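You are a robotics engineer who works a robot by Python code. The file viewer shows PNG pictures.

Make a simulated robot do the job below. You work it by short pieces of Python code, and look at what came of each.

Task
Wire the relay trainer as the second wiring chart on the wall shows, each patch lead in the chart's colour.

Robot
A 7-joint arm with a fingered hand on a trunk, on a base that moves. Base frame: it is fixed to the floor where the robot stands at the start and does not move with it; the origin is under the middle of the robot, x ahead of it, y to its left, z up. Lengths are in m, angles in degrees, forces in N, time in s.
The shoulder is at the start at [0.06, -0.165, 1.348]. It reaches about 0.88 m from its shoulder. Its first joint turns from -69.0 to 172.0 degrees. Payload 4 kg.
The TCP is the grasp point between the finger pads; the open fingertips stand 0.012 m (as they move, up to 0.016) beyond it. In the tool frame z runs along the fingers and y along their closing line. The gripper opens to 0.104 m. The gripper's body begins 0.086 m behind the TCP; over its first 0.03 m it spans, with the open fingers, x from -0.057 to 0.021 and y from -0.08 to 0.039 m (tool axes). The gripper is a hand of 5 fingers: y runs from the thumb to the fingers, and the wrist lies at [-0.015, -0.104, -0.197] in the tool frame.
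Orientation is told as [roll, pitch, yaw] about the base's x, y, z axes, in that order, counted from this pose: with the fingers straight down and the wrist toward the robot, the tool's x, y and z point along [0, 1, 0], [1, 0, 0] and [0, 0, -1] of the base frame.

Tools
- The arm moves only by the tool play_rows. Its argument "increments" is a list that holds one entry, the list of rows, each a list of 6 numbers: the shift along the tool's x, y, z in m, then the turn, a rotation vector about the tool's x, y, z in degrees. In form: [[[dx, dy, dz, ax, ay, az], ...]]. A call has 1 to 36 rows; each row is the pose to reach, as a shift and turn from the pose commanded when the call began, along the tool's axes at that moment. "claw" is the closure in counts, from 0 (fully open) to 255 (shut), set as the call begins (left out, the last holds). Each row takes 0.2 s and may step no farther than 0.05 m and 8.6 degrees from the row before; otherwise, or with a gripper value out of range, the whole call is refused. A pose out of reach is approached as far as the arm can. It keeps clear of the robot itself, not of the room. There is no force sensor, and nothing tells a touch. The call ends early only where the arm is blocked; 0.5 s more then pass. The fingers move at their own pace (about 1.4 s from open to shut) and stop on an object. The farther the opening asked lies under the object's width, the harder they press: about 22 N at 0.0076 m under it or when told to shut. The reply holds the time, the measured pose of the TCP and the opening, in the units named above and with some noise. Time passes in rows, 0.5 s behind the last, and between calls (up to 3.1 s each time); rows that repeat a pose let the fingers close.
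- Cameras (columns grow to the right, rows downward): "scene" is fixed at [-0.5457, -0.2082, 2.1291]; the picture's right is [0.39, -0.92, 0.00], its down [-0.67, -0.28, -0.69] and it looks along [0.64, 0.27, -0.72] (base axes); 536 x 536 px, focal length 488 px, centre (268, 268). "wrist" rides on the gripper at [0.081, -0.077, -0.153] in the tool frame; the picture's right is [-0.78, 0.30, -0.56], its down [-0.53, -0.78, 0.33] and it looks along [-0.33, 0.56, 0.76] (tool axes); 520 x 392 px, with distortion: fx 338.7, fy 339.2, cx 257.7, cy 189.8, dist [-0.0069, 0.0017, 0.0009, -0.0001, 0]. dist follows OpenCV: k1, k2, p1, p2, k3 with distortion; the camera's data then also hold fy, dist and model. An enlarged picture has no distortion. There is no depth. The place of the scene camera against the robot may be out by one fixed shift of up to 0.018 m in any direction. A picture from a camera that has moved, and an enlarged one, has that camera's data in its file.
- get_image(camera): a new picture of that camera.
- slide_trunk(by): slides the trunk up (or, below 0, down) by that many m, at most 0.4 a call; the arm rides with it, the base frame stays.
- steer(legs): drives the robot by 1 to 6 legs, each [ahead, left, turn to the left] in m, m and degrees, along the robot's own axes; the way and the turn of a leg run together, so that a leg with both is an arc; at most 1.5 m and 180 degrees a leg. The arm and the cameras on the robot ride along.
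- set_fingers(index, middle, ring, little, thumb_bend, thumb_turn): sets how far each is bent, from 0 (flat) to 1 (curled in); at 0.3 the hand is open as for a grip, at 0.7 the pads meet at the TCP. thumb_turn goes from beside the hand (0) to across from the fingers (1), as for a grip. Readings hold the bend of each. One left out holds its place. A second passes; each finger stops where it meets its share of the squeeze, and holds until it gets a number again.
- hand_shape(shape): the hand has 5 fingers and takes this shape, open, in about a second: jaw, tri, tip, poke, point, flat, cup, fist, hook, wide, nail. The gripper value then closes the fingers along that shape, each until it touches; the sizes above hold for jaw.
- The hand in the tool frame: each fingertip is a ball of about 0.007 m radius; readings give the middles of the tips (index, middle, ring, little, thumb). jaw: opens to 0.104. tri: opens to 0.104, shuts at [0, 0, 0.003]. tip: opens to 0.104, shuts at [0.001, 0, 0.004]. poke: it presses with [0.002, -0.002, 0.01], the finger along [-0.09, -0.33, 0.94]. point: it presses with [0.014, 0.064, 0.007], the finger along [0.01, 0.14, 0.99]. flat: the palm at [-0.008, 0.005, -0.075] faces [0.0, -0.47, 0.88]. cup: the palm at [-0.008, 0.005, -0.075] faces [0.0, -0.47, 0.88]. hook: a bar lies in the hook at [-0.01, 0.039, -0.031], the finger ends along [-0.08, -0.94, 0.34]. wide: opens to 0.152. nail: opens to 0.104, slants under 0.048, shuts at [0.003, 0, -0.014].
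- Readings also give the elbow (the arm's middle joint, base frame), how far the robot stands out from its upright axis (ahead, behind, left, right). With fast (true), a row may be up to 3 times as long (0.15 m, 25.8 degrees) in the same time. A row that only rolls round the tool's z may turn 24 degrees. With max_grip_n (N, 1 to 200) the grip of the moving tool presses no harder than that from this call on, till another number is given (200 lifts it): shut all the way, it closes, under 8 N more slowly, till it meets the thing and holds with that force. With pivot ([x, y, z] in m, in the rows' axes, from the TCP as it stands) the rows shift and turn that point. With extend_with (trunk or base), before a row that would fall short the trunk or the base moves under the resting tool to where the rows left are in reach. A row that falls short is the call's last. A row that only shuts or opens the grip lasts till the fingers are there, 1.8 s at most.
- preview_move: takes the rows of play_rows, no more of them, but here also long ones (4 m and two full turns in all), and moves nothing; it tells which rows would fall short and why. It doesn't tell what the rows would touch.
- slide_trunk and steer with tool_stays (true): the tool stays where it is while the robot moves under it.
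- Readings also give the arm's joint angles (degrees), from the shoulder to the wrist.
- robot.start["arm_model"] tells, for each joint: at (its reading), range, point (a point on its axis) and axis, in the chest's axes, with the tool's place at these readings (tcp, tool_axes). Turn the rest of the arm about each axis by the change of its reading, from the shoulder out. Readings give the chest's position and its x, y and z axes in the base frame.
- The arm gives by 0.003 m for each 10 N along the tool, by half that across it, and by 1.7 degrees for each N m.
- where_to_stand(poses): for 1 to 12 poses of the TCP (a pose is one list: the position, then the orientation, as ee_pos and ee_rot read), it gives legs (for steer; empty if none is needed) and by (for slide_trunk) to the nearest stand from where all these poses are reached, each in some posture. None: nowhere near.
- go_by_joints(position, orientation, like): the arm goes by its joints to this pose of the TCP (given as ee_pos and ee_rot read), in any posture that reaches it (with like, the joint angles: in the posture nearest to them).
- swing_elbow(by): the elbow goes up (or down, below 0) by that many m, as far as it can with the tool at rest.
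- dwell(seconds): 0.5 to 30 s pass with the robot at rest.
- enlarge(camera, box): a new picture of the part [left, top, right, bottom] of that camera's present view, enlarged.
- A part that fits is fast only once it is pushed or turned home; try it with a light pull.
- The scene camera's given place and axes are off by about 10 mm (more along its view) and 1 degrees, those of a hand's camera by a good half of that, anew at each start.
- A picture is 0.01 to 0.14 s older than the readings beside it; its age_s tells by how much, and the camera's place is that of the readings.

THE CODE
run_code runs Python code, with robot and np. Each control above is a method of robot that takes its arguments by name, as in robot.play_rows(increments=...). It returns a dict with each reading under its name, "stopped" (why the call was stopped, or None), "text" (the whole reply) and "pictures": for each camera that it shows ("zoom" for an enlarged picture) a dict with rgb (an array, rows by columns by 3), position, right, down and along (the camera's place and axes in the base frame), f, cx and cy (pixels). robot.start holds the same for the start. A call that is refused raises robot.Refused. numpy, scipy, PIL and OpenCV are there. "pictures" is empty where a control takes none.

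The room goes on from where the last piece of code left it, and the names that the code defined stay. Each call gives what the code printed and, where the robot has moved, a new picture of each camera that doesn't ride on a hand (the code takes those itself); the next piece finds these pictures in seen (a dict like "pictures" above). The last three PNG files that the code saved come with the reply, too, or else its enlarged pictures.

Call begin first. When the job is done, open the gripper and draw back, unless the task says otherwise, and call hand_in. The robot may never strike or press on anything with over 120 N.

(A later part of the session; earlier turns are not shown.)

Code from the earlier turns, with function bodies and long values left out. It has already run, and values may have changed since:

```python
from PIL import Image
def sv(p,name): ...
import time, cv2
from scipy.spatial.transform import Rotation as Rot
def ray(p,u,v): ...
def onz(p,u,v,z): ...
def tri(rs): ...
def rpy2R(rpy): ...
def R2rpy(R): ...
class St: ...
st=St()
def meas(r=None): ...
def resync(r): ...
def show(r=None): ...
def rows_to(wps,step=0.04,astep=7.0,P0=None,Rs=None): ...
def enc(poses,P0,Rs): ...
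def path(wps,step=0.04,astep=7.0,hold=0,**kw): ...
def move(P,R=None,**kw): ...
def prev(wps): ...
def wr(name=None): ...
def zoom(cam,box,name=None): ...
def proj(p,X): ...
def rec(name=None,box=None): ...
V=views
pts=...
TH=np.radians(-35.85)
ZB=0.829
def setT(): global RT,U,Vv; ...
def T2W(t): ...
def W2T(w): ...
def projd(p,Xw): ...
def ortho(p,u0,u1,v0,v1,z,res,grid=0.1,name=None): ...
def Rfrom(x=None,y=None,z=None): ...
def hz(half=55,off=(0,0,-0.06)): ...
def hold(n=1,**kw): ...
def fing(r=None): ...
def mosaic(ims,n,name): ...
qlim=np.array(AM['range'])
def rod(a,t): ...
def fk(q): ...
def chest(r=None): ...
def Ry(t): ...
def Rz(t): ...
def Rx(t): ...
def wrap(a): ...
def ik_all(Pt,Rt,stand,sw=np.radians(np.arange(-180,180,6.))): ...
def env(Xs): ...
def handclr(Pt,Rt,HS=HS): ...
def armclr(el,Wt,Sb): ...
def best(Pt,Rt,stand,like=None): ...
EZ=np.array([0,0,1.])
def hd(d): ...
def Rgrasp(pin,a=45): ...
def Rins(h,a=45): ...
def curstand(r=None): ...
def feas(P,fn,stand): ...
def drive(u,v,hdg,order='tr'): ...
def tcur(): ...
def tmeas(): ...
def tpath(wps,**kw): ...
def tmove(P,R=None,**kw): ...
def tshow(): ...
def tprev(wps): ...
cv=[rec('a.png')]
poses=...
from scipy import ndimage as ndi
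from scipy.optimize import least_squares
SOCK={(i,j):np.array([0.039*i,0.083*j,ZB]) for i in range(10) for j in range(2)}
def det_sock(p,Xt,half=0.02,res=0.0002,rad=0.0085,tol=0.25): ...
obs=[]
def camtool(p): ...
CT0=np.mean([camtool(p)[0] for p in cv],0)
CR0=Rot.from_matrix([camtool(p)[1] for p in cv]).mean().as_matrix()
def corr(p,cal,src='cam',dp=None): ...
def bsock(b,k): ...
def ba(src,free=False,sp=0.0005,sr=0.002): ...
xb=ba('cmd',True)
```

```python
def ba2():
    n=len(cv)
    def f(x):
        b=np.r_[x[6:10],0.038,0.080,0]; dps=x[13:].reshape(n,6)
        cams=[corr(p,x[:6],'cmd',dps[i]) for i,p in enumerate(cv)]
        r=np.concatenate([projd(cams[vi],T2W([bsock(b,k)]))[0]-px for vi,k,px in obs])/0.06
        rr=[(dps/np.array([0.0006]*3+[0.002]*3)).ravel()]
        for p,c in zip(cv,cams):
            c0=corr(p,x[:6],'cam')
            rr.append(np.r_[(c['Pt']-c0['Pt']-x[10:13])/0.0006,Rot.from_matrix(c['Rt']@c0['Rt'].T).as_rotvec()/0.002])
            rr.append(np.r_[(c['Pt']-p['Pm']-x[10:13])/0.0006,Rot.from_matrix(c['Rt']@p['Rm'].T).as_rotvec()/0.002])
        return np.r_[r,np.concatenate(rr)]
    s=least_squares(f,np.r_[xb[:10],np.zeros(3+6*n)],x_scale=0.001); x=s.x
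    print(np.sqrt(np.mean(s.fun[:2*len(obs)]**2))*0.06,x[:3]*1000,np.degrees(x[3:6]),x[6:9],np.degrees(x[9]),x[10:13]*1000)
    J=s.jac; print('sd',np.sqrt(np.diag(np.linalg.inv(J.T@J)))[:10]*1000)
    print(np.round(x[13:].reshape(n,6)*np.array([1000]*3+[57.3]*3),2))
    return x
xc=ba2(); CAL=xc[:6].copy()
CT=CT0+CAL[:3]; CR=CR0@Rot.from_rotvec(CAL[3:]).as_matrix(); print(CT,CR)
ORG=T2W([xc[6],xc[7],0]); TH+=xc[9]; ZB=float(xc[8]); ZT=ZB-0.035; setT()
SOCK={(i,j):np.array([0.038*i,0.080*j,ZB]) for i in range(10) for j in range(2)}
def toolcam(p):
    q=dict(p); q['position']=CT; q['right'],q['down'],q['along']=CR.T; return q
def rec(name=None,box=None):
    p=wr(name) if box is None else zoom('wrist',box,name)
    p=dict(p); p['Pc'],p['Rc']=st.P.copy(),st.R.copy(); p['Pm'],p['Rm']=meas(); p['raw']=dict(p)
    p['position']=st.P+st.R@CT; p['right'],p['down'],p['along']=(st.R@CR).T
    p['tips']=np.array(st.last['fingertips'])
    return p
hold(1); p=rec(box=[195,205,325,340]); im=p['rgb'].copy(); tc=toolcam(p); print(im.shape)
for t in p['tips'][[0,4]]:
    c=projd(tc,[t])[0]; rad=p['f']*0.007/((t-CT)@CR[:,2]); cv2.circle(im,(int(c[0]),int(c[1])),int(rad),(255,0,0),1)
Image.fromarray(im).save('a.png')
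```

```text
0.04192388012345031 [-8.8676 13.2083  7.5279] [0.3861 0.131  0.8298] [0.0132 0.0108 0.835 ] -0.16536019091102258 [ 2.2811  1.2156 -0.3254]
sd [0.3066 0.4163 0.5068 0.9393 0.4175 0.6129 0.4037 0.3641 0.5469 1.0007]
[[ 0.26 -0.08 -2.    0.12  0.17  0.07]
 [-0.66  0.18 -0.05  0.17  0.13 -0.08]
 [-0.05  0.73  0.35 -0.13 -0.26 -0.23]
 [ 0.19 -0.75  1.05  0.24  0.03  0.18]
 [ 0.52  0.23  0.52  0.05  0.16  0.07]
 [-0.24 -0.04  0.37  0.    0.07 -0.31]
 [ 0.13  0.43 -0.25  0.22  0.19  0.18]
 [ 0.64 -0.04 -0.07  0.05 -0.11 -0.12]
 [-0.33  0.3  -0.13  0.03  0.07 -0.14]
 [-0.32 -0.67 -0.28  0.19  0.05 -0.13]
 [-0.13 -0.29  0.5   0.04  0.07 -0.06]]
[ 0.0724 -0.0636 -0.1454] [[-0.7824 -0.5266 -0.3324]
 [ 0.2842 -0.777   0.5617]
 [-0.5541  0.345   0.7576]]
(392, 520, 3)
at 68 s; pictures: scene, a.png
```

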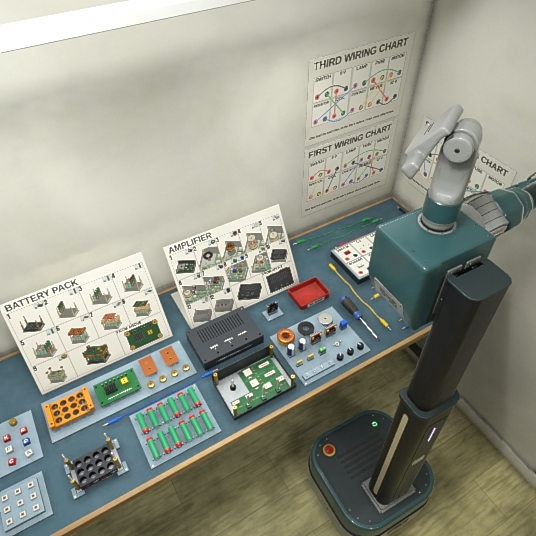

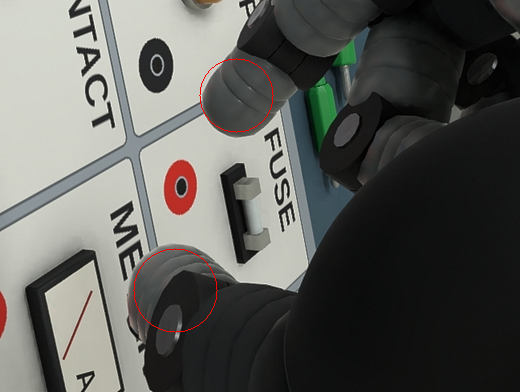

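```python
Vc=[corr(p,CAL,'cmd') for p in V]
X0={}
pts.update({'rw':[(0,422,71),(1,444,41),(2,440,37)],'rw2':[(0,381,97),(1,394,76),(2,389,73)],'bw':[(0,329,47),(1,343,17),(2,317,22)]})
for k,l in pts.items():
    x,res=tri([ray(Vc[i],u,v) for i,u,v in l]); X0[k]=W2T(x); print(k,X0[k]-X0['resR']*[1,1,0],np.round(res,4))
cc=[corr(p,CAL,'cmd',xc[13+6*i:19+6*i]) for i,p in enumerate(cv)]
x,res=tri([ray(cc[1],25.5,125.5),ray(cc[2],113.5,119),ray(cc[6],129.5,92),ray(cc[7],207,177),ray(cc[8],33.5,148)]); print(W2T(x),res)
ims=[ortho(cc[i],-0.005,0.085,-0.08,-0.03,ZT+0.0055,0.00015,grid=0.01) for i in (1,2,8,6)]
mosaic(ims,2,'a.png')
```

```text
resR [0.     0.     0.8355] [0.0011 0.0008 0.0004]
swR [0.0003 0.0807 0.8349] [0.0027 0.0015 0.0016]
lampR [0.1548 0.0798 0.8345] [0.005  0.0031 0.0026]
coilR [ 0.0762 -0.0001  0.8345] [0.0017 0.0012 0.0007]
contB [ 0.1899 -0.0009  0.8347] [0.0014 0.0009 0.0007]
redtip [ 0.0063 -0.0603  0.8021] [0.0015 0.0009 0.0009]
yeltip [-0.0534  0.1278  0.807 ] [0.0019 0.0011 0.0009]
g2tipR [0.285  0.2155 0.808 ] [0.0025 0.0016 0.0012]
cornerBR [0.4304 0.3233 0.7931] [0.0031 0.0018 0.0014]
rw [0.4427 0.2259 1.073 ] [0.001  0.0007 0.0006]
rw2 [0.4433 0.2275 0.9837] [0.0024 0.0011 0.0013]
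bw [0.3486 0.3371 0.9541] [0.0012 0.0014 0.0006]
[ 0.0051 -0.061   0.806 ] [np.float64(0.0004851585857724714), np.float64(0.00027528997167955617), np.float64(0.001396934794822112), np.float64(0.0004942146610976538), np.float64(0.0003239155210737901)]
at 68 s; pictures: a.png
```

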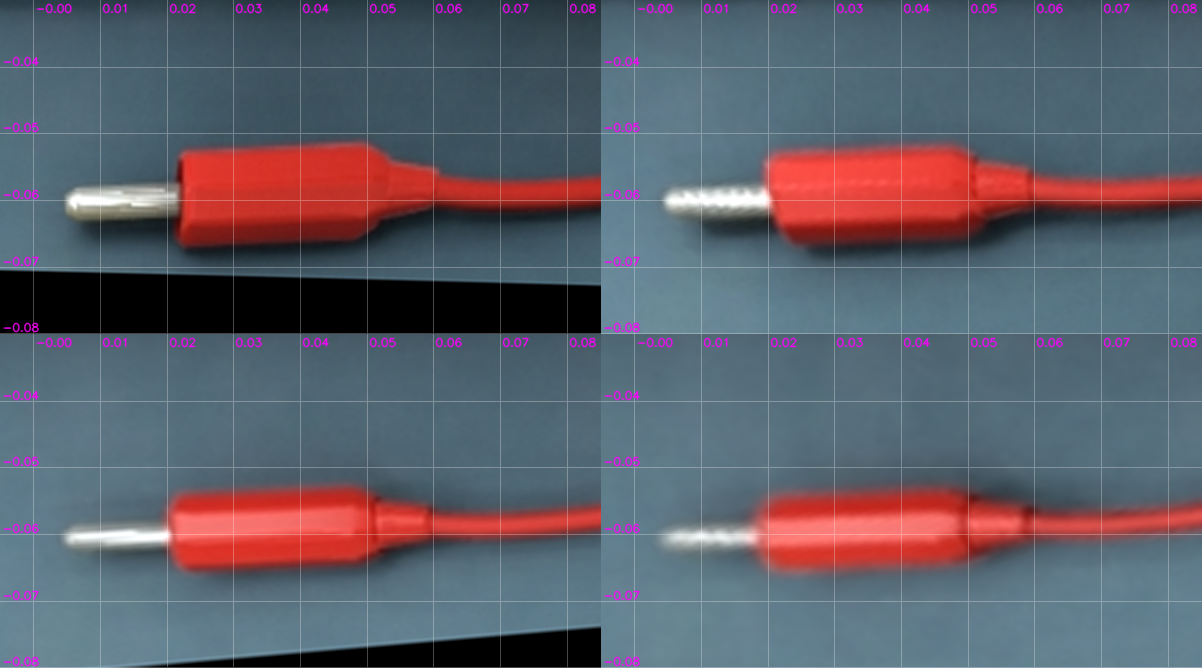

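```python
UW,VW=0.442,0.337
def boxd(Xs,lo,hi):
    dd=np.maximum(np.array(lo)-Xs,Xs-np.array(hi)); return np.linalg.norm(np.maximum(dd,0),axis=-1)+np.minimum(dd.max(-1),0)
PLUGGED={}
def env(Xs,table=True):
    Xs=np.asarray(Xs); u,v,z=Xs[...,0],Xs[...,1],Xs[...,2]
    L=[UW-u,VW-v,boxd(Xs,[-0.03,-0.026,0.7],[0.372,0.148,ZB]),boxd(Xs,[-3,0.13,0.7],[-0.16,0.35,1.08]),boxd(Xs,[-3,-0.28,0.7],[-0.10,0.2,ZT+0.035])]
    if table: L.append(boxd(Xs,[-3,-0.305,0.7],[0.45,0.35,ZT]))
    return np.minimum.reduce(L)
def handS(w=0.02):
    t=w/2+0.007
    ch=[[(0.001,t,0.003,0.007),(0.003,0.018+(t-0.008)*0.73,-0.009,0.0078),(0.006,0.028+(t-0.008)*0.39,-0.031,0.0085),(0.011,0.0325,-0.074,0.012)],
        [(0,-t-0.001,0.003,0.008),(0.002,-0.020-(t-0.009)*0.66,-0.015,0.009),(0.003,-0.0297-(t-0.009)*0.25,-0.0445,0.0115),(0.004,-0.025,-0.087,0.016)],
        [(-0.009,-0.003,-0.047,0.007),(-0.009,0.0036,-0.029,0.008),(-0.009,0.035,-0.027,0.0085),(-0.009,0.034,-0.072,0.011)],
        [(-0.025,-0.007,-0.055,0.007),(-0.026,0.002,-0.036,0.0075),(-0.027,0.034,-0.034,0.008),(-0.028,0.032,-0.076,0.011)],
        [(-0.036,-0.008,-0.062,0.0065),(-0.039,-0.002,-0.045,0.007),(-0.042,0.024,-0.045,0.0075),(-0.046,0.026,-0.08,0.011)],
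        [(0.004,0.02,-0.085,0.018),(0.0,-0.035,-0.12,0.024)],[(-0.04,0.018,-0.088,0.018),(-0.03,-0.035,-0.12,0.024)],
        [(-0.015,-0.055,-0.132,0.034),(-0.015,-0.075,-0.158,0.034)],[(0.081,-0.077,-0.153,0.02),(0.03,-0.08,-0.16,0.01)],[(-0.0145,-0.1045,-0.197,0.06)]*2]
    out=[]
    for c in ch:
        c=np.array(c)
        for a,b in zip(c[:-1],c[1:]): out+=[a+(b-a)*s for s in (0,0.33,0.66)]
        out.append(c[-1])
    return np.array(out)
def handclr(Pt,Rt,w=0.02,table=False):
    H=handS(w); return env(np.array(Pt)+H[:,:3]@Rt.T,table)-H[:,3]
PINCH=np.array([0,0,0.003]); AG=48
def gpose(tip,pin,a=AG,h=0.0075,s=0.034,roll=0):
    R=Rot.from_rotvec(hd(pin)*np.radians(roll)).as_matrix()@Rgrasp(pin,a)
    c=np.array([tip[0],tip[1],ZT+h])-s*hd(pin)
    return c-R@PINCH,R
def ikpath(wps,q0=None,stand=None,verbose=False):
    """rough check of a path with own IK: follow nearest posture"""
    stand=stand or curstand(); q=np.array(st.last['joint angles']) if q0 is None else q0
    P0,R0_=tcur(); worst=99;hc=9
    for P,R in rows_to(wps,0.03,8,P0,R0_):
        qs,el,Wt,Sb=ik_all(P,R,stand,np.radians(np.arange(-180,180,3.)))
        hc=min(hc,handclr(P,R).min())
        if len(qs)==0: return 'no ik',P
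        mar=np.minimum(qs-qlim[:,0],qlim[:,1]-qs).min(1)
        i=np.argmin(np.abs(qs-q).sum(1)+3*np.maximum(25-mar,0)); jump=np.abs(qs[i]-q).max(); q=qs[i]; worst=min(worst,mar[i])
        if jump>45: return 'jump',P,q
    return 'ok',np.round(q),round(worst),round(hc,3)
P,R=gpose([0.362,-0.178],7)
print(P,R2rpy(RT@R),best(P,R,curstand()),handclr(P,R).min())
wps=[([0.25,-0.1,0.97],Rins(40,0)),(P+[0,0,0.09],R)]
print(ikpath(wps)); print(tprev(wps))
```

```text
[ 0.3263 -0.1824  0.8098] [  42.        0.     -119.0154] {'q': array([  52.4117,   58.9062, -117.0847,   84.264 ,   60.1306,  -84.9352, -126.0595]), 'el': array([ 0.27  , -0.2228,  1.2243]), 'mar': np.float64(29.915327500466773), 'cl': np.float64(0.10696790817178059), 'sc': np.float64(29.915327500466773)} 0.07161376466334043
('jump', array([ 0.1994, -0.0282,  0.93  ]), array([-26.7529,  91.7075, -19.812 , 113.1722,  14.7791, -11.7502,  33.6477]))
every row is in reach
fingertips at the last pose, as now bent (base frame): [[0.836, -0.381, 0.897], [0.81, -0.343, 0.929], [0.797, -0.331, 0.924], [0.787, -0.324, 0.921], [0.853, -0.348, 0.898]]
at 68 s; pictures: scene
```

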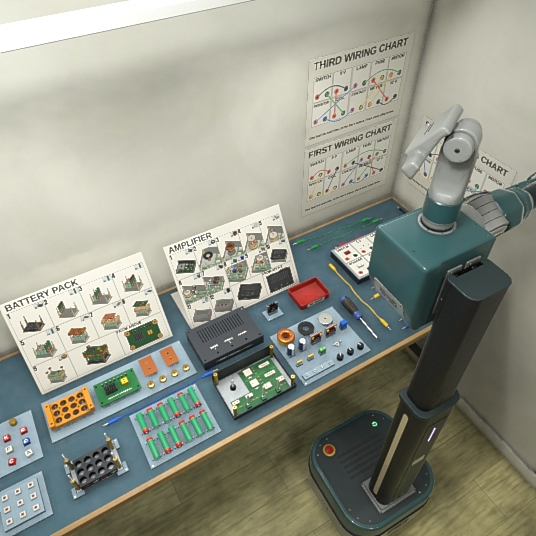

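```python
tpath(wps,hold=2); tshow()
p=rec('a.png')
ortho(p,0.28,0.38,-0.215,-0.145,ZT+0.0055,0.00015,grid=0.01,name='b.png');
```

```text
t 75.2 T [ 0.3244 -0.1862  0.8994] cmd-meas mm [1.9 3.8 0.4] deg [-0.1 -0.   0.2] w 0.0242 q [51.1, 71.8, -102.6, 102.6, 55.7, -99.8, -127.8] elbT [ 0.305 -0.277  1.267]
at 75 s; pictures: scene, a.png, b.png
```

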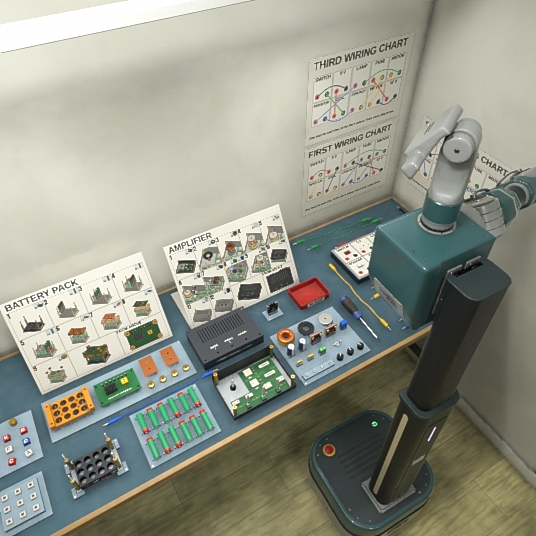

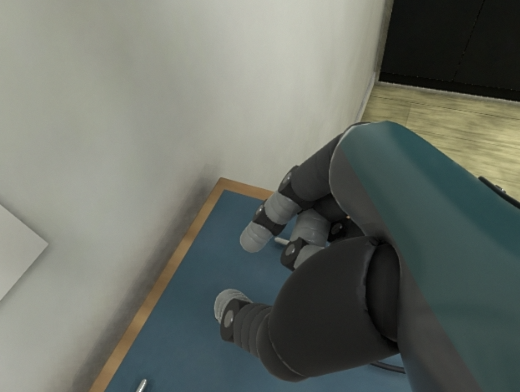

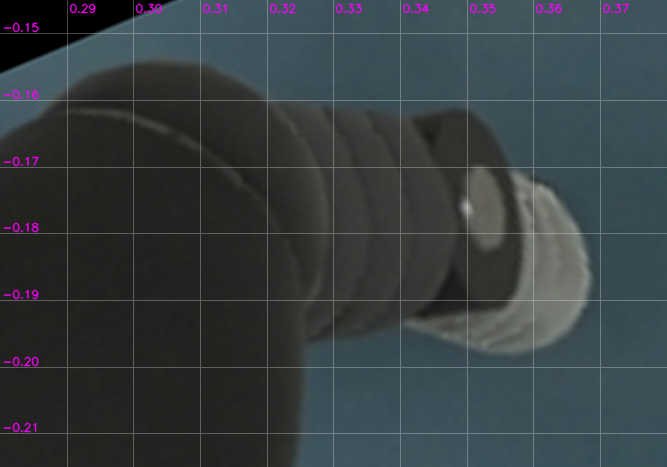

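```python
tmove(P-0.055*hd(7)+[0,0,0.04],R,hold=2); tshow()
p=rec('a.png')
def zoomat(Xt,halfm=0.04,name=None,tool=False):
    base=dict(position=st.P+st.R@CT,right=(st.R@CR)[:,0],down=(st.R@CR)[:,1],along=(st.R@CR)[:,2],f=338.7,fy=339.2,cx=257.7,cy=189.8)
    Xw=st.P+st.R@np.array(Xt) if tool else T2W(Xt); c=projd(base,[Xw])[0]; d=(Xw-base['position'])@base['along']
    hh=max(33,min(190,338.7*halfm/d)); hw=hh*520/392
    cx=np.clip(c[0],hw,520-hw); cy=np.clip(c[1],hh,392-hh)
    return rec(name,[cx-hw,cy-hh,cx+hw,cy+hh])
pz=zoomat([0.335,-0.182,ZT+0.0055],0.035,'c.png')
ortho(pz,0.28,0.38,-0.215,-0.145,ZT+0.0055,0.00015,grid=0.01,name='b.png'); print({k:v for k,v in pz.items() if k in('f','fy','cx','cy','dist')})
```

```text
t 76.8 T [ 0.2709 -0.1914  0.8494] cmd-meas mm [0.8 2.3 0.4] deg [-0.2 -0.   0.3] w 0.0242 q [45.8, 62.2, -103.2, 99.0, 56.3, -98.8, -119.4] elbT [ 0.281 -0.248  1.224] 
{'f': 1237.4, 'cx': 602.7, 'cy': -113.3}
at 77 s; pictures: scene, a.png, c.png, b.png
```

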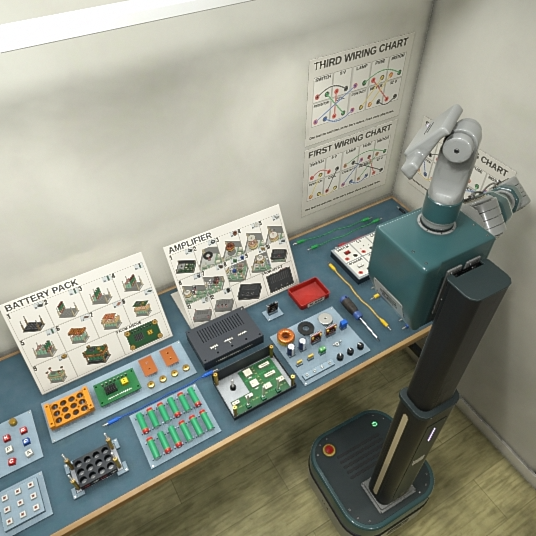

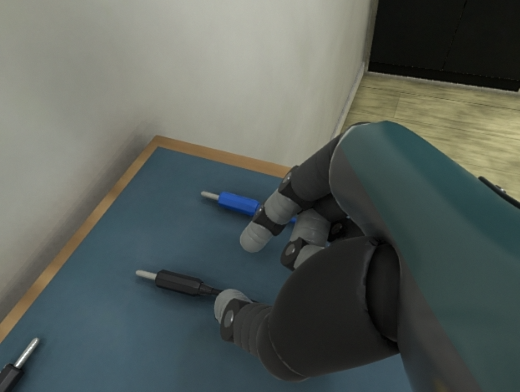

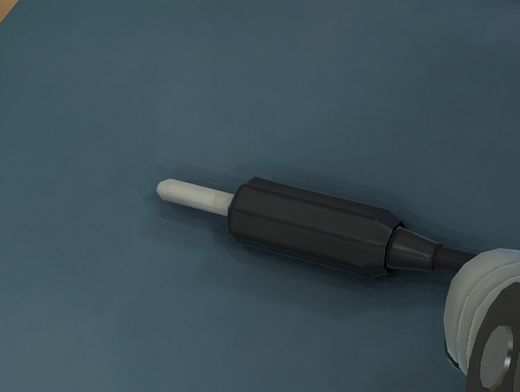

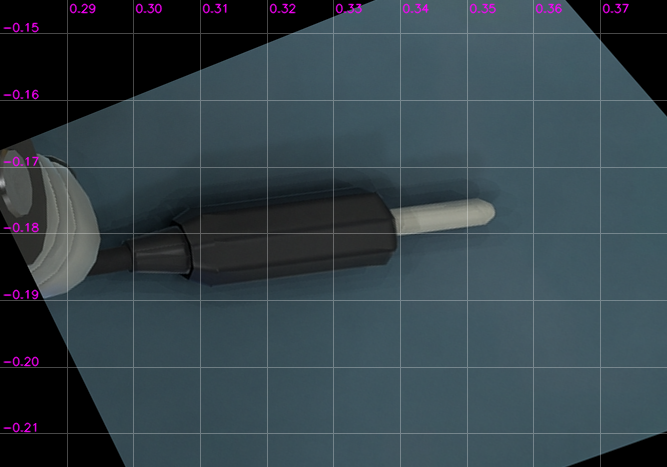

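```python
from scipy.spatial import ConvexHull
PL=dict(pin=0.016,rp=0.002,hw=0.0055,fl=0.0023,body=0.0435,rear=0.046,rel=0.054)
def plug_parts(tip,Rp):
    """Rp columns: e1,e2,d (d = pin direction). returns list of vertex arrays"""
    a,b=PL['hw'],PL['fl']; oc=np.array([(a,b),(b,a),(-b,a),(-a,b),(-a,-b),(-b,-a),(b,-a),(a,-b)])
    th=np.linspace(0,2*np.pi,24,endpoint=False); ci=np.c_[np.cos(th),np.sin(th)]
    def ring(xy,s): return tip+np.c_[xy,np.full(len(xy),-s)]@Rp.T
    pin=np.vstack([ring(ci*0.001,0),ring(ci*PL['rp'],0.0015),ring(ci*PL['rp'],PL['pin'])])
    body=np.vstack([ring(oc*0.92,PL['pin']),ring(oc,PL['pin']+0.0007),ring(oc,PL['body']),ring(oc*0.72,PL['rear'])])
    rel=np.vstack([ring(ci*0.0035,PL['rear']),ring(ci*0.0023,PL['rel'])])
    return [pin,body,rel]
def sil(p,tip,Rp,occ=None,sp=4):
    parts=plug_parts(tip,Rp); pr=[projd(p,x) for x in parts]; hs=[ConvexHull(x) for x in pr]; out=[]
    H,Wd=p['rgb'].shape[:2]
    for k,(X3,x2,h) in enumerate(zip(parts,pr,hs)):
        vs=h.vertices
        for i,j in zip(vs,np.roll(vs,-1)):
            L=np.linalg.norm(x2[j]-x2[i]); 
            if L<1.5: continue
            n=max(1,int(L/sp)); t=(x2[j]-x2[i])/L; nr=np.array([t[1],-t[0]])
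            for s in (np.arange(n)+0.5)/n:
                x=x2[i]+(x2[j]-x2[i])*s
                if not(6<x[0]<Wd-7 and 6<x[1]<H-7): continue
                if any((hs[m].equations[:,:2]@x+hs[m].equations[:,2]).max()<2 for m in range(3) if m!=k): continue
                out.append(np.r_[X3[i]+(X3[j]-X3[i])*s,x,nr,k])
    out=np.array(out)
    if occ is not None and len(out):
        o=np.array(p['position']); d=out[:,:3]-o; d/=np.linalg.norm(d,axis=1)[:,None]
        c=occ[:,:3]-o; dist=np.linalg.norm(np.cross(d[:,None,:],c[None]),axis=2)
        out=out[(dist>occ[:,3]+0.001).all(1)]
    return out
def edges(imf,S,rng):
    ts=np.arange(-rng-2,rng+2.01,0.5); xy=S[:,None,3:5]+ts[None,:,None]*S[:,None,5:7]
    tg=np.c_[-S[:,6],S[:,5]]; v=0
    for k in (-1.5,0,1.5):
        q=(xy+k*tg[:,None,:]).astype(np.float32); v=v+cv2.remap(imf,q[...,0],q[...,1],cv2.INTER_LINEAR,borderMode=cv2.BORDER_REPLICATE)/3
    g=np.linalg.norm(v[:,4:]-v[:,:-4],axis=2); ts=ts[2:-2]
    gw=g*np.exp(-0.5*(ts/(rng*0.9))**2); i=np.clip(gw.argmax(1),1,len(ts)-2); r=np.arange(len(i))
    a,b,c=g[r,i-1],g[r,i],g[r,i+1]; off=np.clip(0.5*(a-c)/np.minimum(a-2*b+c,-1e-6),-1,1)*0.5
    return ts[i]+off,b
def featim(p):
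    x=cv2.GaussianBlur(p['rgb'].astype(np.float32),(0,0),0.8); return np.sqrt(x+8)*16
def fitplug(ps,tip,Rp,prior,occs=None,rngs=(14,9,6,4,3,2.5,2.5),smax=0.06):
    """prior(tip,Rp)->residuals. ps: pictures in one common frame"""
    ims=[featim(p) for p in ps]; occs=occs or [None]*len(ps)
    for rng in rngs:
        dat=[]
        for p,imf,occ in zip(ps,ims,occs):
            S=sil(p,tip,Rp,occ)
            if len(S)==0: continue
            Lc=(S[:,:3]-tip)@Rp; keep=-Lc[:,2]<smax; S,Lc=S[keep],Lc[keep]
            if len(S)==0: continue
            off,g=edges(imf,S,rng); ok=g>7
            dat.append((p,Lc[ok],S[ok,3:5]+off[ok,None]*S[ok,5:7],S[ok,5:7]))
        def upd(x): return tip+x[:3],Rp@Rot.from_rotvec(x[3:]).as_matrix()
        def f(x):
            t,R=upd(x); e=np.concatenate([((projd(p,t+Lc@R.T)-tg)*nr).sum(1) for p,Lc,tg,nr in dat])
            c=max(0.5,rng/5); e=np.sign(e)*c*np.sqrt(np.log1p((e/c)**2))
            return np.r_[e/0.7,prior(t,R)]
        s=least_squares(f,np.zeros(6),x_scale=[0.001]*3+[0.05]*3); tip,Rp=upd(s.x)
    e=np.concatenate([((projd(p,tip+Lc@Rp.T)-tg)*nr).sum(1) for p,Lc,tg,nr in dat])
    return tip,Rp,dict(n=len(e),inl=float((np.abs(e)<1).mean().round(2)),med=float(np.median(np.abs(e)).round(2)))
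def drawplug(p,tip,Rp,occ=None,col=(255,0,255),scale=1):
    im=cv2.resize(p['rgb'],None,fx=scale,fy=scale,interpolation=cv2.INTER_CUBIC) if scale!=1 else p['rgb'].copy()
    for s in sil(p,tip,Rp,occ,sp=5): cv2.circle(im,(int(((s[3]+.5)*scale-.5)*16),int(((s[4]+.5)*scale-.5)*16)),10,col,-1,cv2.LINE_AA,4)
    return im
def tcam(p):
    q=dict(p); q['position']=W2T(p['position']); q['right'],q['down'],q['along']=[RT.T@np.array(p[k]) for k in('right','down','along')]; return q
def occT(p):
    H=handS(st.last['grip_width']); return np.c_[W2T(p['Pc']+H[:,:3]@p['Rc'].T),H[:,3]][:-12]
def Rplug(pin): d=hd(pin); return np.array([EZ,np.cross(d,EZ),d]).T
def ontable(z=None,sz=0.0001):
    z=ZT+0.0055 if z is None else z
    return lambda t,R: np.r_[(t[2]-z)/sz,R[2,2]/0.003,R[2,1]/0.1]
q=tcam(pz); tip,Rp,info=fitplug([q],np.array([0.354,-0.1768,ZT+0.0055]),Rplug(7.3),ontable(),[occT(pz)]); print(tip,Rp[:,2],np.degrees(np.arctan2(Rp[1,2],Rp[0,2])),info)
tip2,Rp2,info=fitplug([q],tip,Rp,lambda t,R:np.zeros(1),[occT(pz)],rngs=(3,3,3)); print(tip2,Rp2[:,2],info)
Image.fromarray(drawplug(q,tip,Rp,occT(pz),scale=2)).save('a.png')
pin=np.degrees(np.arctan2(Rp[1,2],Rp[0,2]))
P,R=gpose(tip,pin)
tpath([(P+[0,0,0.03],R),(P+[0,0,0.003],R)],step=0.015,hold=2); tshow(); fing()
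zoomat([0,0,0.003],0.035,'b.png',tool=True);
```

```text
[ 0.353  -0.1766  0.8055] [0.9923 0.1235 0.0005] 7.093998884153097 {'n': 152, 'inl': 0.82, 'med': 0.24}
[ 0.3568 -0.1776  0.8007] [0.974  0.169  0.1505] {'n': 154, 'inl': 0.83, 'med': 0.18}
t 78.5 T [ 0.3146 -0.1847  0.8136] cmd-meas mm [ 2.7  3.7 -0.8] deg [-0.1 -0.   0.4] w 0.0242 q [43.5, 60.4, -103.3, 87.1, 54.8, -91.5, -126.3] elbT [ 0.274 -0.246  1.211] 
tip w 0.0242 bend [0.61, 0.93, 0.95, 0.96, 0.61, 1.0] tips [[0.0002, 0.0183, 0.0041], [-0.0088, -0.0025, -0.0468], [-0.0244, -0.0073, -0.0548], [-0.0368, -0.0089, -0.0604], [-0.0002, -0.0193, 0.0029]]
at 79 s; pictures: scene, a.png, b.png
```

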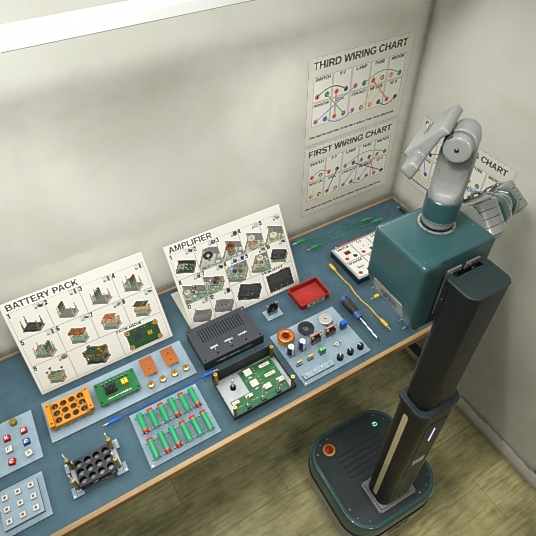

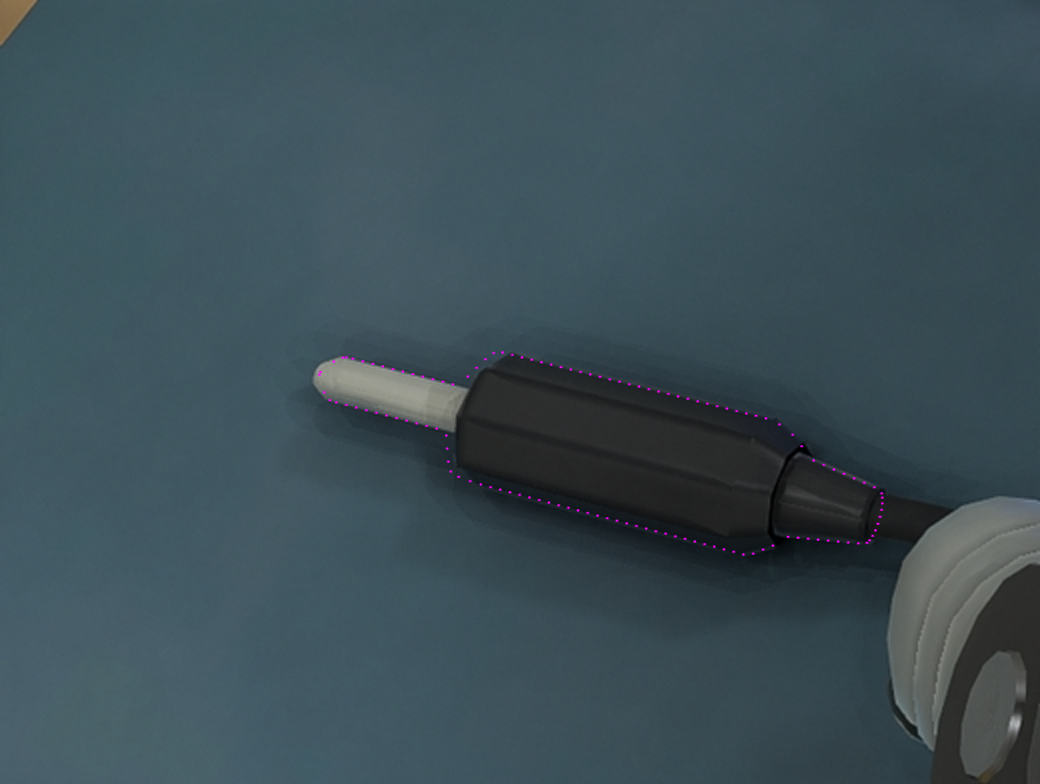

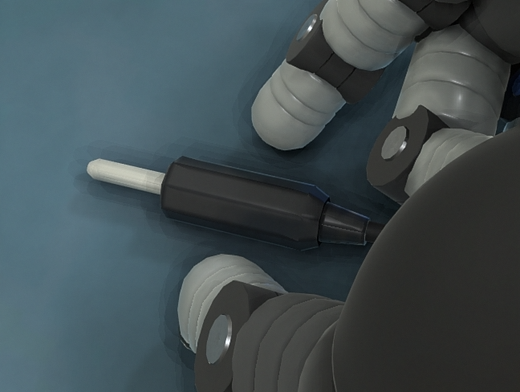

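```python
tmove(P,R,hold=2); tshow(); fing()
a=zoomat([0,0,0.003],0.035,tool=True)
hold(1,claw=222); fing()
hold(3,claw=255,max_grip_n=15); fing(); print(st.last['text'])
b=zoomat([0,0,0.003],0.035,tool=True)
tmove(P+[0,0,0.03],R,step=0.008,hold=2); tshow(); fing()
c=zoomat([0,0,0.003],0.035,tool=True)
mosaic([a['rgb'],b['rgb'],c['rgb']],3,'a.png')
```

```text
t 79.3 T [ 0.3155 -0.183   0.8116] cmd-meas mm [ 1.8  2.  -1.8] deg [-0.2  0.1  0.3] w 0.0245 q [43.3, 60.1, -103.3, 86.6, 54.8, -91.2, -126.4] elbT [ 0.272 -0.245  1.209] 
tip w 0.0245 bend [0.62, 0.93, 0.95, 0.96, 0.61, 1.0] tips [[0.0002, 0.0183, 0.0041], [-0.0088, -0.0025, -0.0468], [-0.0244, -0.0073, -0.0548], [-0.0368, -0.0089, -0.0604], [0.0006, -0.0188, 0.0025]]
tip w 0.0178 bend [0.7, 0.94, 0.96, 0.97, 0.62, 1.0] tips [[0.0027, 0.0084, 0.0019], [-0.0093, -0.0026, -0.0476], [-0.0239, -0.0067, -0.0563], [-0.0354, -0.0081, -0.0631], [0.002, -0.012, 0.0017]]
tip w 0.01 bend [0.7, 1.0, 1.0, 1.0, 0.66, 1.0] tips [[0.0021, 0.0077, 0.003], [-0.009, -0.0027, -0.0584], [-0.0244, -0.006, -0.065], [-0.036, -0.0061, -0.0697], [0.002, -0.0108, 0.0016]]
t: 81.2
ee_pos: [0.8355, -0.356, 0.8104]
ee_rot: [42.0, 0.0, -119.3]
grip_width: 0.01
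shape: tip
bend: [0.7, 1.0, 1.0, 1.0, 0.66, 1.0]
fingertips: [[0.0021, 0.0077, 0.003], [-0.009, -0.0027, -0.0584], [-0.0244, -0.006, -0.065], [-0.036, -0.0061, -0.0697], [0.002, -0.0108, 0.0016]]
joint angles: [43.3, 60.0, -103.3, 86.4, 54.9, -91.2, -126.5]
elbow: [0.7658, -0.3827, 1.2074]
joints allow a turn about the tool's z of: [110.0, -90.0]
trunk travel left (down, up): [-0.844, 0.066]
robot x, y, heading: [0.2989, -0.2564, 52.7]
stands out: [0.393, 0.24, 0.24, 0.522]
chest position: [0.3013, -0.2568, 1.3486]
chest axes: [[0.6092, 0.793, -0.0013], [-0.793, 0.6092, 0.0031], [0.0033, -0.0008, 1.0]]
t 82.8 T [ 0.3149 -0.1838  0.8405] cmd-meas mm [ 2.3  2.8 -0.7] deg [-0.1 -0.   0.4] w 0.006 q [45.3, 63.9, -102.5, 92.5, 54.9, -94.4, -126.2] elbT [ 0.283 -0.256  1.228] 
tip w 0.006 bend [0.69, 1.0, 1.0, 1.0, 0.68, 1.0] tips [[0.0014, 0.0078, 0.0035], [-0.0086, -0.0021, -0.0591], [-0.0248, -0.0041, -0.0666], [-0.036, -0.0061, -0.0697], [0.0008, -0.0099, 0.0032]]
at 83 s; pictures: scene, a.png
```

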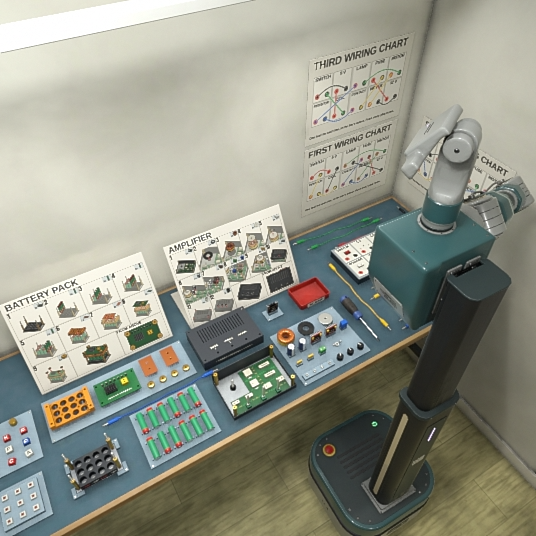

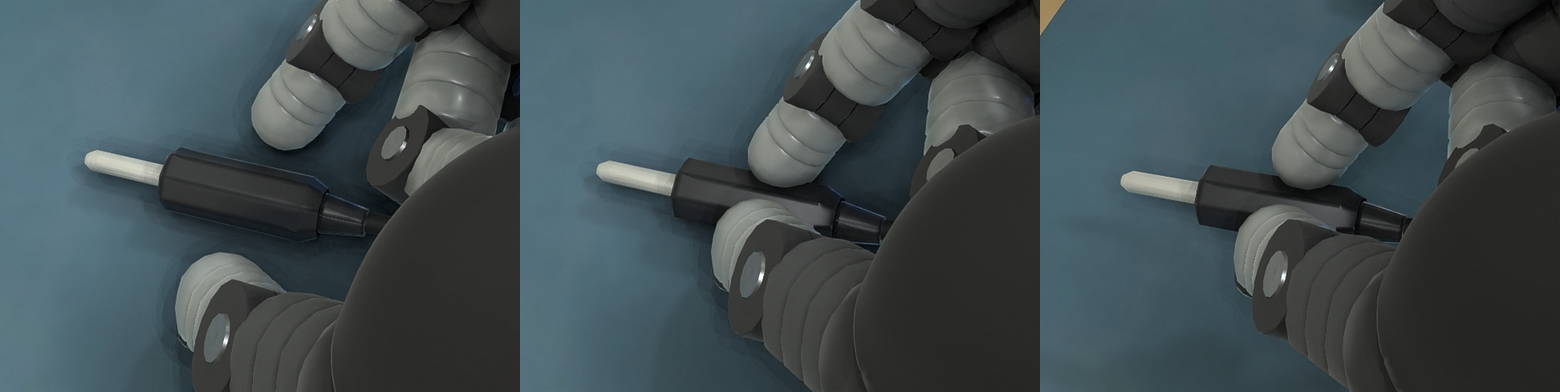

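```python
PL.update(pin=0.017,body=0.0435,rear=0.046,rel=0.054)
hold(3); fing()
d=zoomat(np.array([0.008,0,0.012]),0.024,tool=True)
def occTool(p):
    H=handS(st.last['grip_width']); H[0,:3]=p['tips'][0]; H[10,:3]=p['tips'][4]; return H[:-12]
def intool(p,tip,Rp):
    Pt,Rt=W2T(p['Pc']),RT.T@p['Rc']; return Rt.T@(tip-Pt),Rt.T@Rp
t0,Rp0=intool(a,tip,Rp); print(t0,Rp0[:,2])
t1,Rp1,info=fitplug([toolcam(a)],t0,Rp0,lambda t,R:np.r_[(t-t0)/0.002,Rot.from_matrix(Rp0.T@R).as_rotvec()/0.05],[occTool(a)]); print(t1,Rp1[:,2],info)
t2,Rp2,info=fitplug([toolcam(d)],t1+[0,-0.002,0.002],Rp1,lambda t,R:np.r_[(t-t0)/0.005,Rot.from_matrix(Rp0.T@R).as_rotvec()/0.2],[occTool(d)],rngs=(30,20,14,9,6,4,3,3)); print(t2,Rp2[:,2],info)
mosaic([drawplug(toolcam(a),t1,Rp1,occTool(a),scale=1.5),drawplug(toolcam(d),t2,Rp2,occTool(d),scale=1.5)],2,'a.png')
```

```text
tip w 0.0059 bend [0.69, 1.0, 1.0, 1.0, 0.68, 1.0] tips [[0.0014, 0.0078, 0.0035], [-0.0086, -0.0021, -0.0591], [-0.0248, -0.0041, -0.0666], [-0.036, -0.0061, -0.0697], [0.0008, -0.0099, 0.0032]]
[ 0.0239 -0.      0.0272] [ 0.7435 -0.      0.6688]
[0.0248 0.0002 0.0277] [ 0.755  -0.0053  0.6557] {'n': 109, 'inl': 0.95, 'med': 0.18}
[ 0.0225 -0.0022  0.0325] [ 0.7529 -0.0694  0.6544] {'n': 132, 'inl': 0.94, 'med': 0.23}
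at 84 s; pictures: scene, a.png
```

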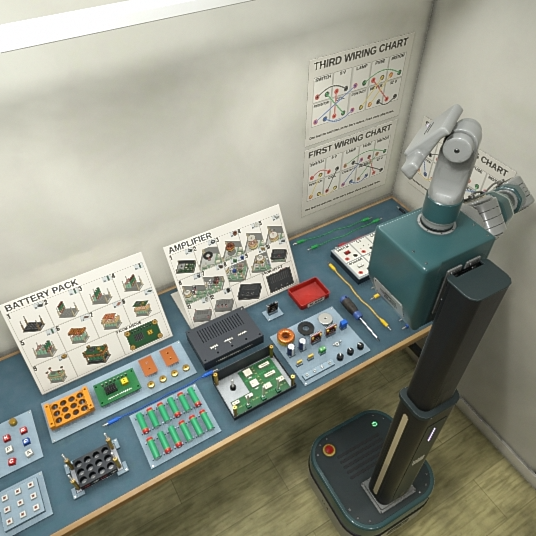

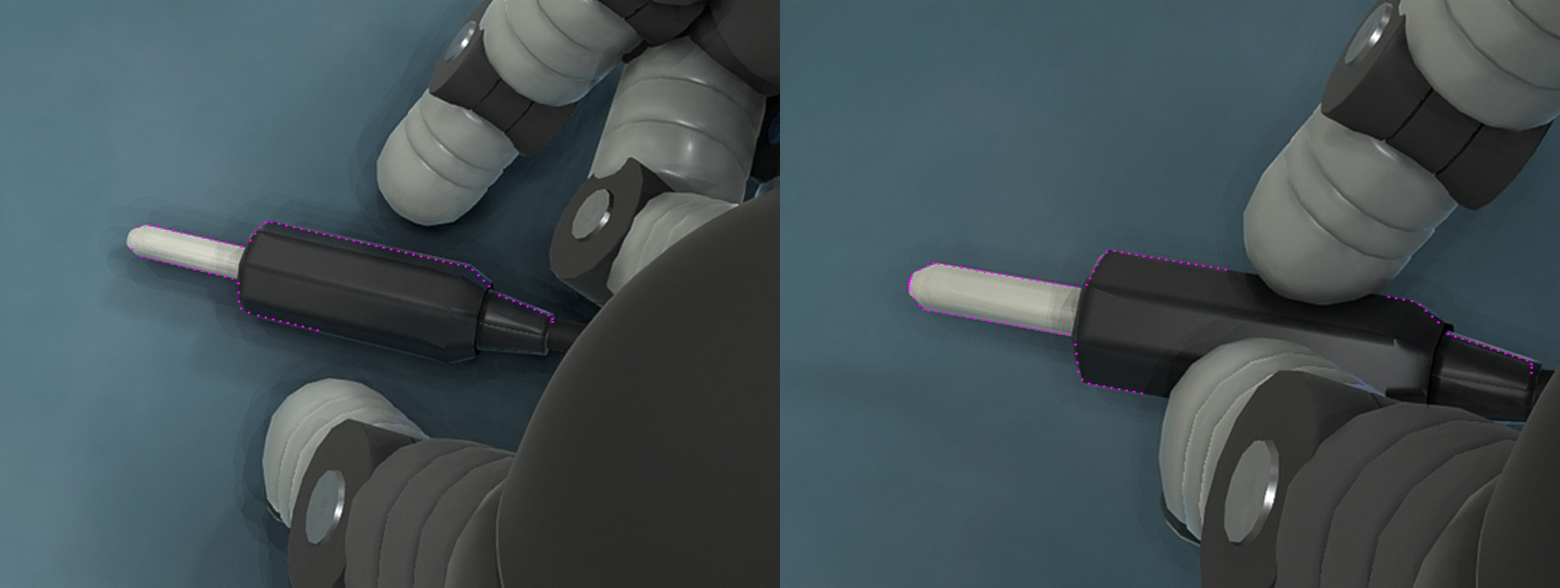

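```python
tmove(P+[0,0,0.006],R,step=0.008,hold=1)
hold(3,claw=200); fing()
tmove(P+[0,0,0.005],R,hold=2)
a=zoomat([0.004,0,0.008],0.03,tool=True)
def refit(p,tip,Rp,rngs=(30,20,14,9,6,4,3,3),sz=0.0001):
    q=tcam(p); oc=occTool(p); oc=np.c_[W2T(p['Pc']+oc[:,:3]@p['Rc'].T),oc[:,3]]
    t,R,info=fitplug([q],tip,Rp,ontable(sz=sz),[oc],rngs=rngs)
    return t,R,info,drawplug(q,t,R,oc)
def pinof(Rp): return np.degrees(np.arctan2(Rp[1,2],Rp[0,2]))
tip,Rp,info,im=refit(a,tip,Rp); print(tip,pinof(Rp),info)
P,R=gpose(tip,pinof(Rp),h=0.0045,s=0.035); P=P+R@[0,0.001,0]
tmove(P,R,step=0.003,hold=2); tshow(); fing()
b=zoomat([0.004,0,0.008],0.03,tool=True)
hold(1,claw=255,max_grip_n=5); fing(); hold(3); fing()
c=zoomat([0.004,0,0.008],0.03,tool=True)
mosaic([im,b['rgb'],c['rgb']],3,'a.png')
```

```text
tip w 0.0221 bend [0.61, 0.93, 0.95, 0.96, 0.62, 1.0] tips [[0.0006, 0.0184, 0.0036], [-0.0082, -0.0035, -0.0474], [-0.0247, -0.007, -0.0547], [-0.0361, -0.008, -0.0615], [0.0013, -0.0189, 0.0035]]
[ 0.3549 -0.1756  0.8056] 9.02761036936332 {'n': 167, 'inl': 0.89, 'med': 0.12}
t 88.6 T [ 0.3162 -0.1855  0.8114] cmd-meas mm [ 2.3  3.2 -4.6] deg [0.2 0.2 0.4] w 0.0203 q [42.7, 60.4, -103.3, 87.2, 53.1, -91.1, -127.0] elbT [ 0.273 -0.249  1.206] 
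tip w 0.0203 bend [0.62, 0.93, 0.95, 0.96, 0.62, 1.0] tips [[-0.0001, 0.0163, 0.004], [-0.0082, -0.0035, -0.0474], [-0.0247, -0.007, -0.0547], [-0.0361, -0.008, -0.0615], [0.002, -0.0205, 0.0026]]
tip w 0.0113 bend [0.63, 0.93, 0.95, 0.96, 0.65, 1.0] tips [[0.0005, 0.0151, 0.0048], [-0.0075, -0.0026, -0.0475], [-0.0247, -0.007, -0.0547], [-0.0361, -0.008, -0.0615], [0.002, -0.0159, 0.0042]]
tip w 0.0016 bend [0.64, 0.96, 0.98, 0.99, 0.68, 1.0] tips [[0.001, 0.01, 0.0057], [-0.008, -0.0031, -0.0518], [-0.0238, -0.0069, -0.0598], [-0.0365, -0.0085, -0.0666], [0.002, -0.0102, 0.0031]]
at 90 s; pictures: scene, a.png
```

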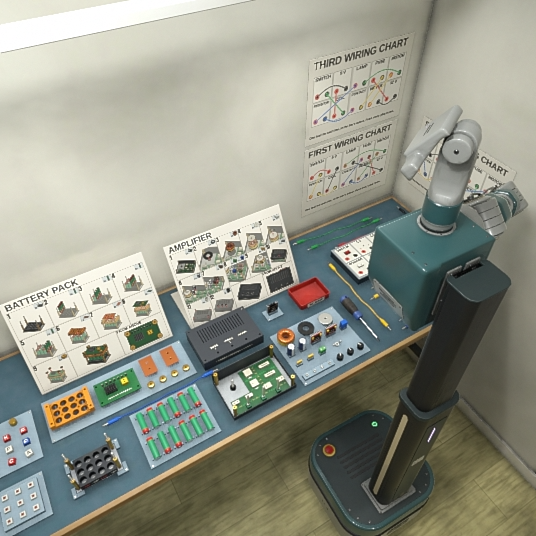

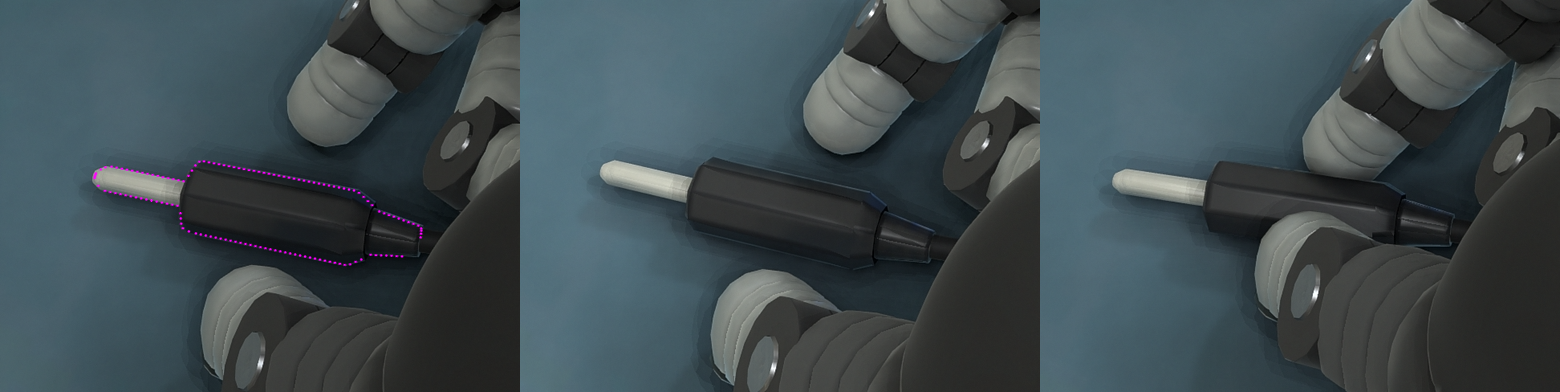

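```python
def inhand(t0,Rp0,rngs=(30,20,14,9,6,4,3,3),st_=0.005,sr=0.2):
    d=zoomat(np.array([0.008,0,0.012]),0.024,tool=True)
    t2,Rp2,info=fitplug([toolcam(d)],t0,Rp0,lambda t,R:np.r_[(t-t0)/st_,Rot.from_matrix(Rp0.T@R).as_rotvec()/np.array([sr,sr,0.5])],[occTool(d)],rngs=rngs)
    ti,tt=d['tips'][0],d['tips'][4]; m=(ti+tt)/2; dd=Rp2[:,2]; s=(t2-m)@dd; off=t2-s*dd-m
    up=np.cross([0,1,0],dd); up/=np.linalg.norm(up)
    print('tip',t2*1000,'dir',dd,'a',np.degrees(np.arctan2(dd[0],dd[2])).round(1),'s',(s*1000).round(1),'off up,y',(off@up*1000).round(1),(off[1]*1000).round(1),'gap',(np.linalg.norm(ti-tt)*1000).round(1),'w',st.last['grip_width'],info)
    return t2,Rp2,drawplug(toolcam(d),t2,Rp2,occTool(d))
hold(4); fing()
tmove(P+[0,0,0.012],R,step=0.003,hold=3); tshow(); fing()
t3,Rp3,im1=inhand(t1+[0,-0.001,0.002],Rp1)
hold(6,claw=255,max_grip_n=12); fing()
t4,Rp4,im2=inhand(t3,Rp3)
hold(6,claw=255,max_grip_n=22); fing()
t5,Rp5,im3=inhand(t4,Rp4)
mosaic([im1,im2,im3],3,'a.png')
```

```text
tip w 0.0016 bend [0.64, 0.99, 1.0, 1.0, 0.68, 1.0] tips [[0.0013, 0.0109, 0.0051], [-0.008, -0.0034, -0.0571], [-0.0251, -0.0062, -0.0637], [-0.0357, -0.006, -0.0687], [0.002, -0.0102, 0.0031]]
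t 92.8 T [ 0.3171 -0.1853  0.8186] cmd-meas mm [1.4 2.9 0.2] deg [ 0.  -0.1  0.2] w 0.0021 q [43.4, 61.7, -103.1, 89.3, 53.0, -92.0, -127.0] elbT [ 0.278 -0.251  1.215] 
tip w 0.0021 bend [0.66, 0.97, 0.99, 1.0, 0.69, 1.0] tips [[0.0008, 0.0092, 0.0046], [-0.0077, -0.0031, -0.0548], [-0.0245, -0.0062, -0.0612], [-0.0372, -0.0064, -0.0661], [0.0011, -0.0095, 0.0032]]
tip [24.3487 -0.2152 31.8677] dir [ 0.7745 -0.0154  0.6324] a 50.8 s 35.8 off up,y -6.9 0.5 gap 18.8 w 0.0021 {'n': 136, 'inl': 0.93, 'med': 0.18}
tip w 0.0013 bend [0.66, 1.0, 1.0, 1.0, 0.69, 1.0] tips [[0.0026, 0.0088, 0.0054], [-0.0084, -0.0029, -0.0571], [-0.0248, -0.0054, -0.064], [-0.0351, -0.0055, -0.069], [0.0011, -0.0095, 0.0032]]
tip [24.7674 -1.8178 31.6262] dir [ 0.7839 -0.0633  0.6177] a 51.8 s 34.9 off up,y -7.3 0.7 gap 18.5 w 0.0013 {'n': 139, 'inl': 0.94, 'med': 0.19}
tip w 0.0004 bend [0.67, 1.0, 1.0, 1.0, 0.69, 1.0] tips [[0.0012, 0.0083, 0.0043], [-0.0081, -0.0013, -0.0579], [-0.0246, -0.0049, -0.0652], [-0.0371, -0.0049, -0.0707], [0.0017, -0.0101, 0.0036]]
tip [24.0809 -0.6823 32.7679] dir [ 0.7805 -0.0359  0.6242] a 51.3 s 35.6 off up,y -8.4 1.5 gap 18.4 w 0.0004 {'n': 135, 'inl': 0.95, 'med': 0.14}
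at 95 s; pictures: scene, a.png
```

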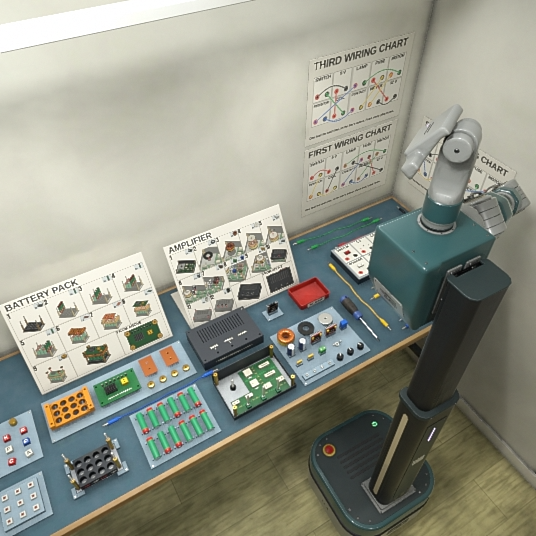

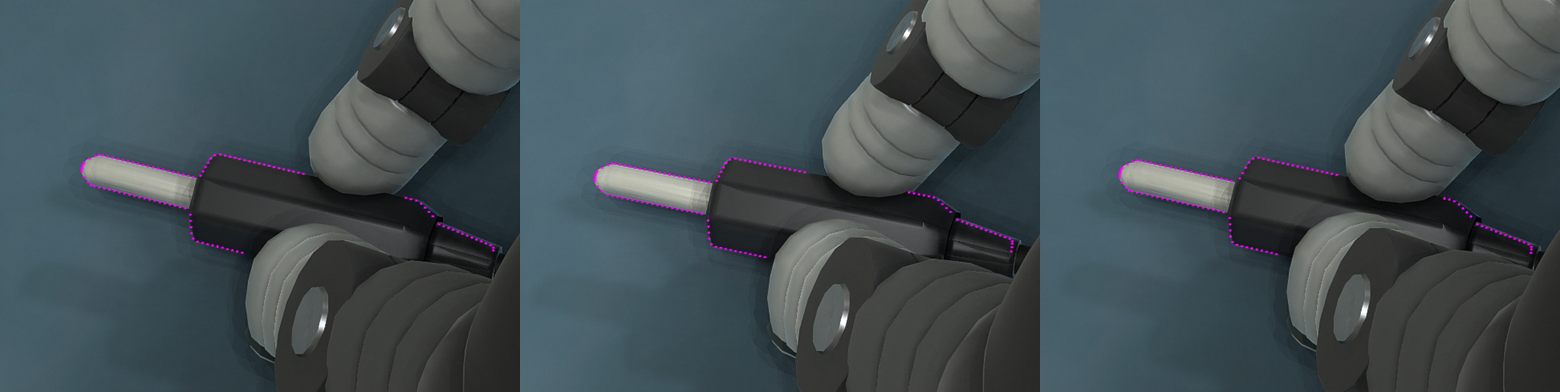

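```python
hold(2,claw=255,max_grip_n=12)
ytip=np.array([0.335,-0.079,ZT+0.0055]); yv=[]
for Pq,Rq in [([0.27,-0.10,0.86],Rgrasp(10,48)),([0.285,-0.14,0.86],Rgrasp(60,55)),([0.30,-0.145,0.87],Rgrasp(110,60)),([0.33,-0.12,0.89],Rins(100,-5))]:
    print(handclr(Pq,Rq).min())
    if handclr(Pq,Rq).min()<0.015: continue
    tmove(Pq,Rq,hold=3); tshow(); yv.append(zoomat(ytip-[0.025,0,0],0.028))
mosaic([p['rgb'] for p in yv],2,'a.png')
```

```text
0.05236911778239612
t 97.5 T [ 0.2688 -0.1026  0.8615] cmd-meas mm [ 1.2  2.6 -1.5] deg [ 0.  -0.2  0.5] w 0.0001 q [51.6, 55.2, -100.6, 88.6, 57.5, -102.5, -129.2] elbT [ 0.259 -0.207  1.214] 
0.0979282873591455
t 99.8 T [ 0.2826 -0.1423  0.8603] cmd-meas mm [ 2.4  2.3 -0.3] deg [ 0.  -0.1 -0. ] w 0.0001 q [50.0, 72.5, -117.6, 113.1, 15.0, -87.0, -149.6] elbT [ 0.305 -0.287  1.266] 
0.07926207202114256
t 102.1 T [ 0.2978 -0.149   0.8701] cmd-meas mm [ 2.2  4.  -0.1] deg [-0.1 -0.1  0.1] w 0.0001 q [48.1, 90.7, -123.6, 111.2, -31.1, -51.7, -168.9] elbT [ 0.325 -0.367  1.334] 
-0.04542260910529822
at 102 s; pictures: scene, a.png
```

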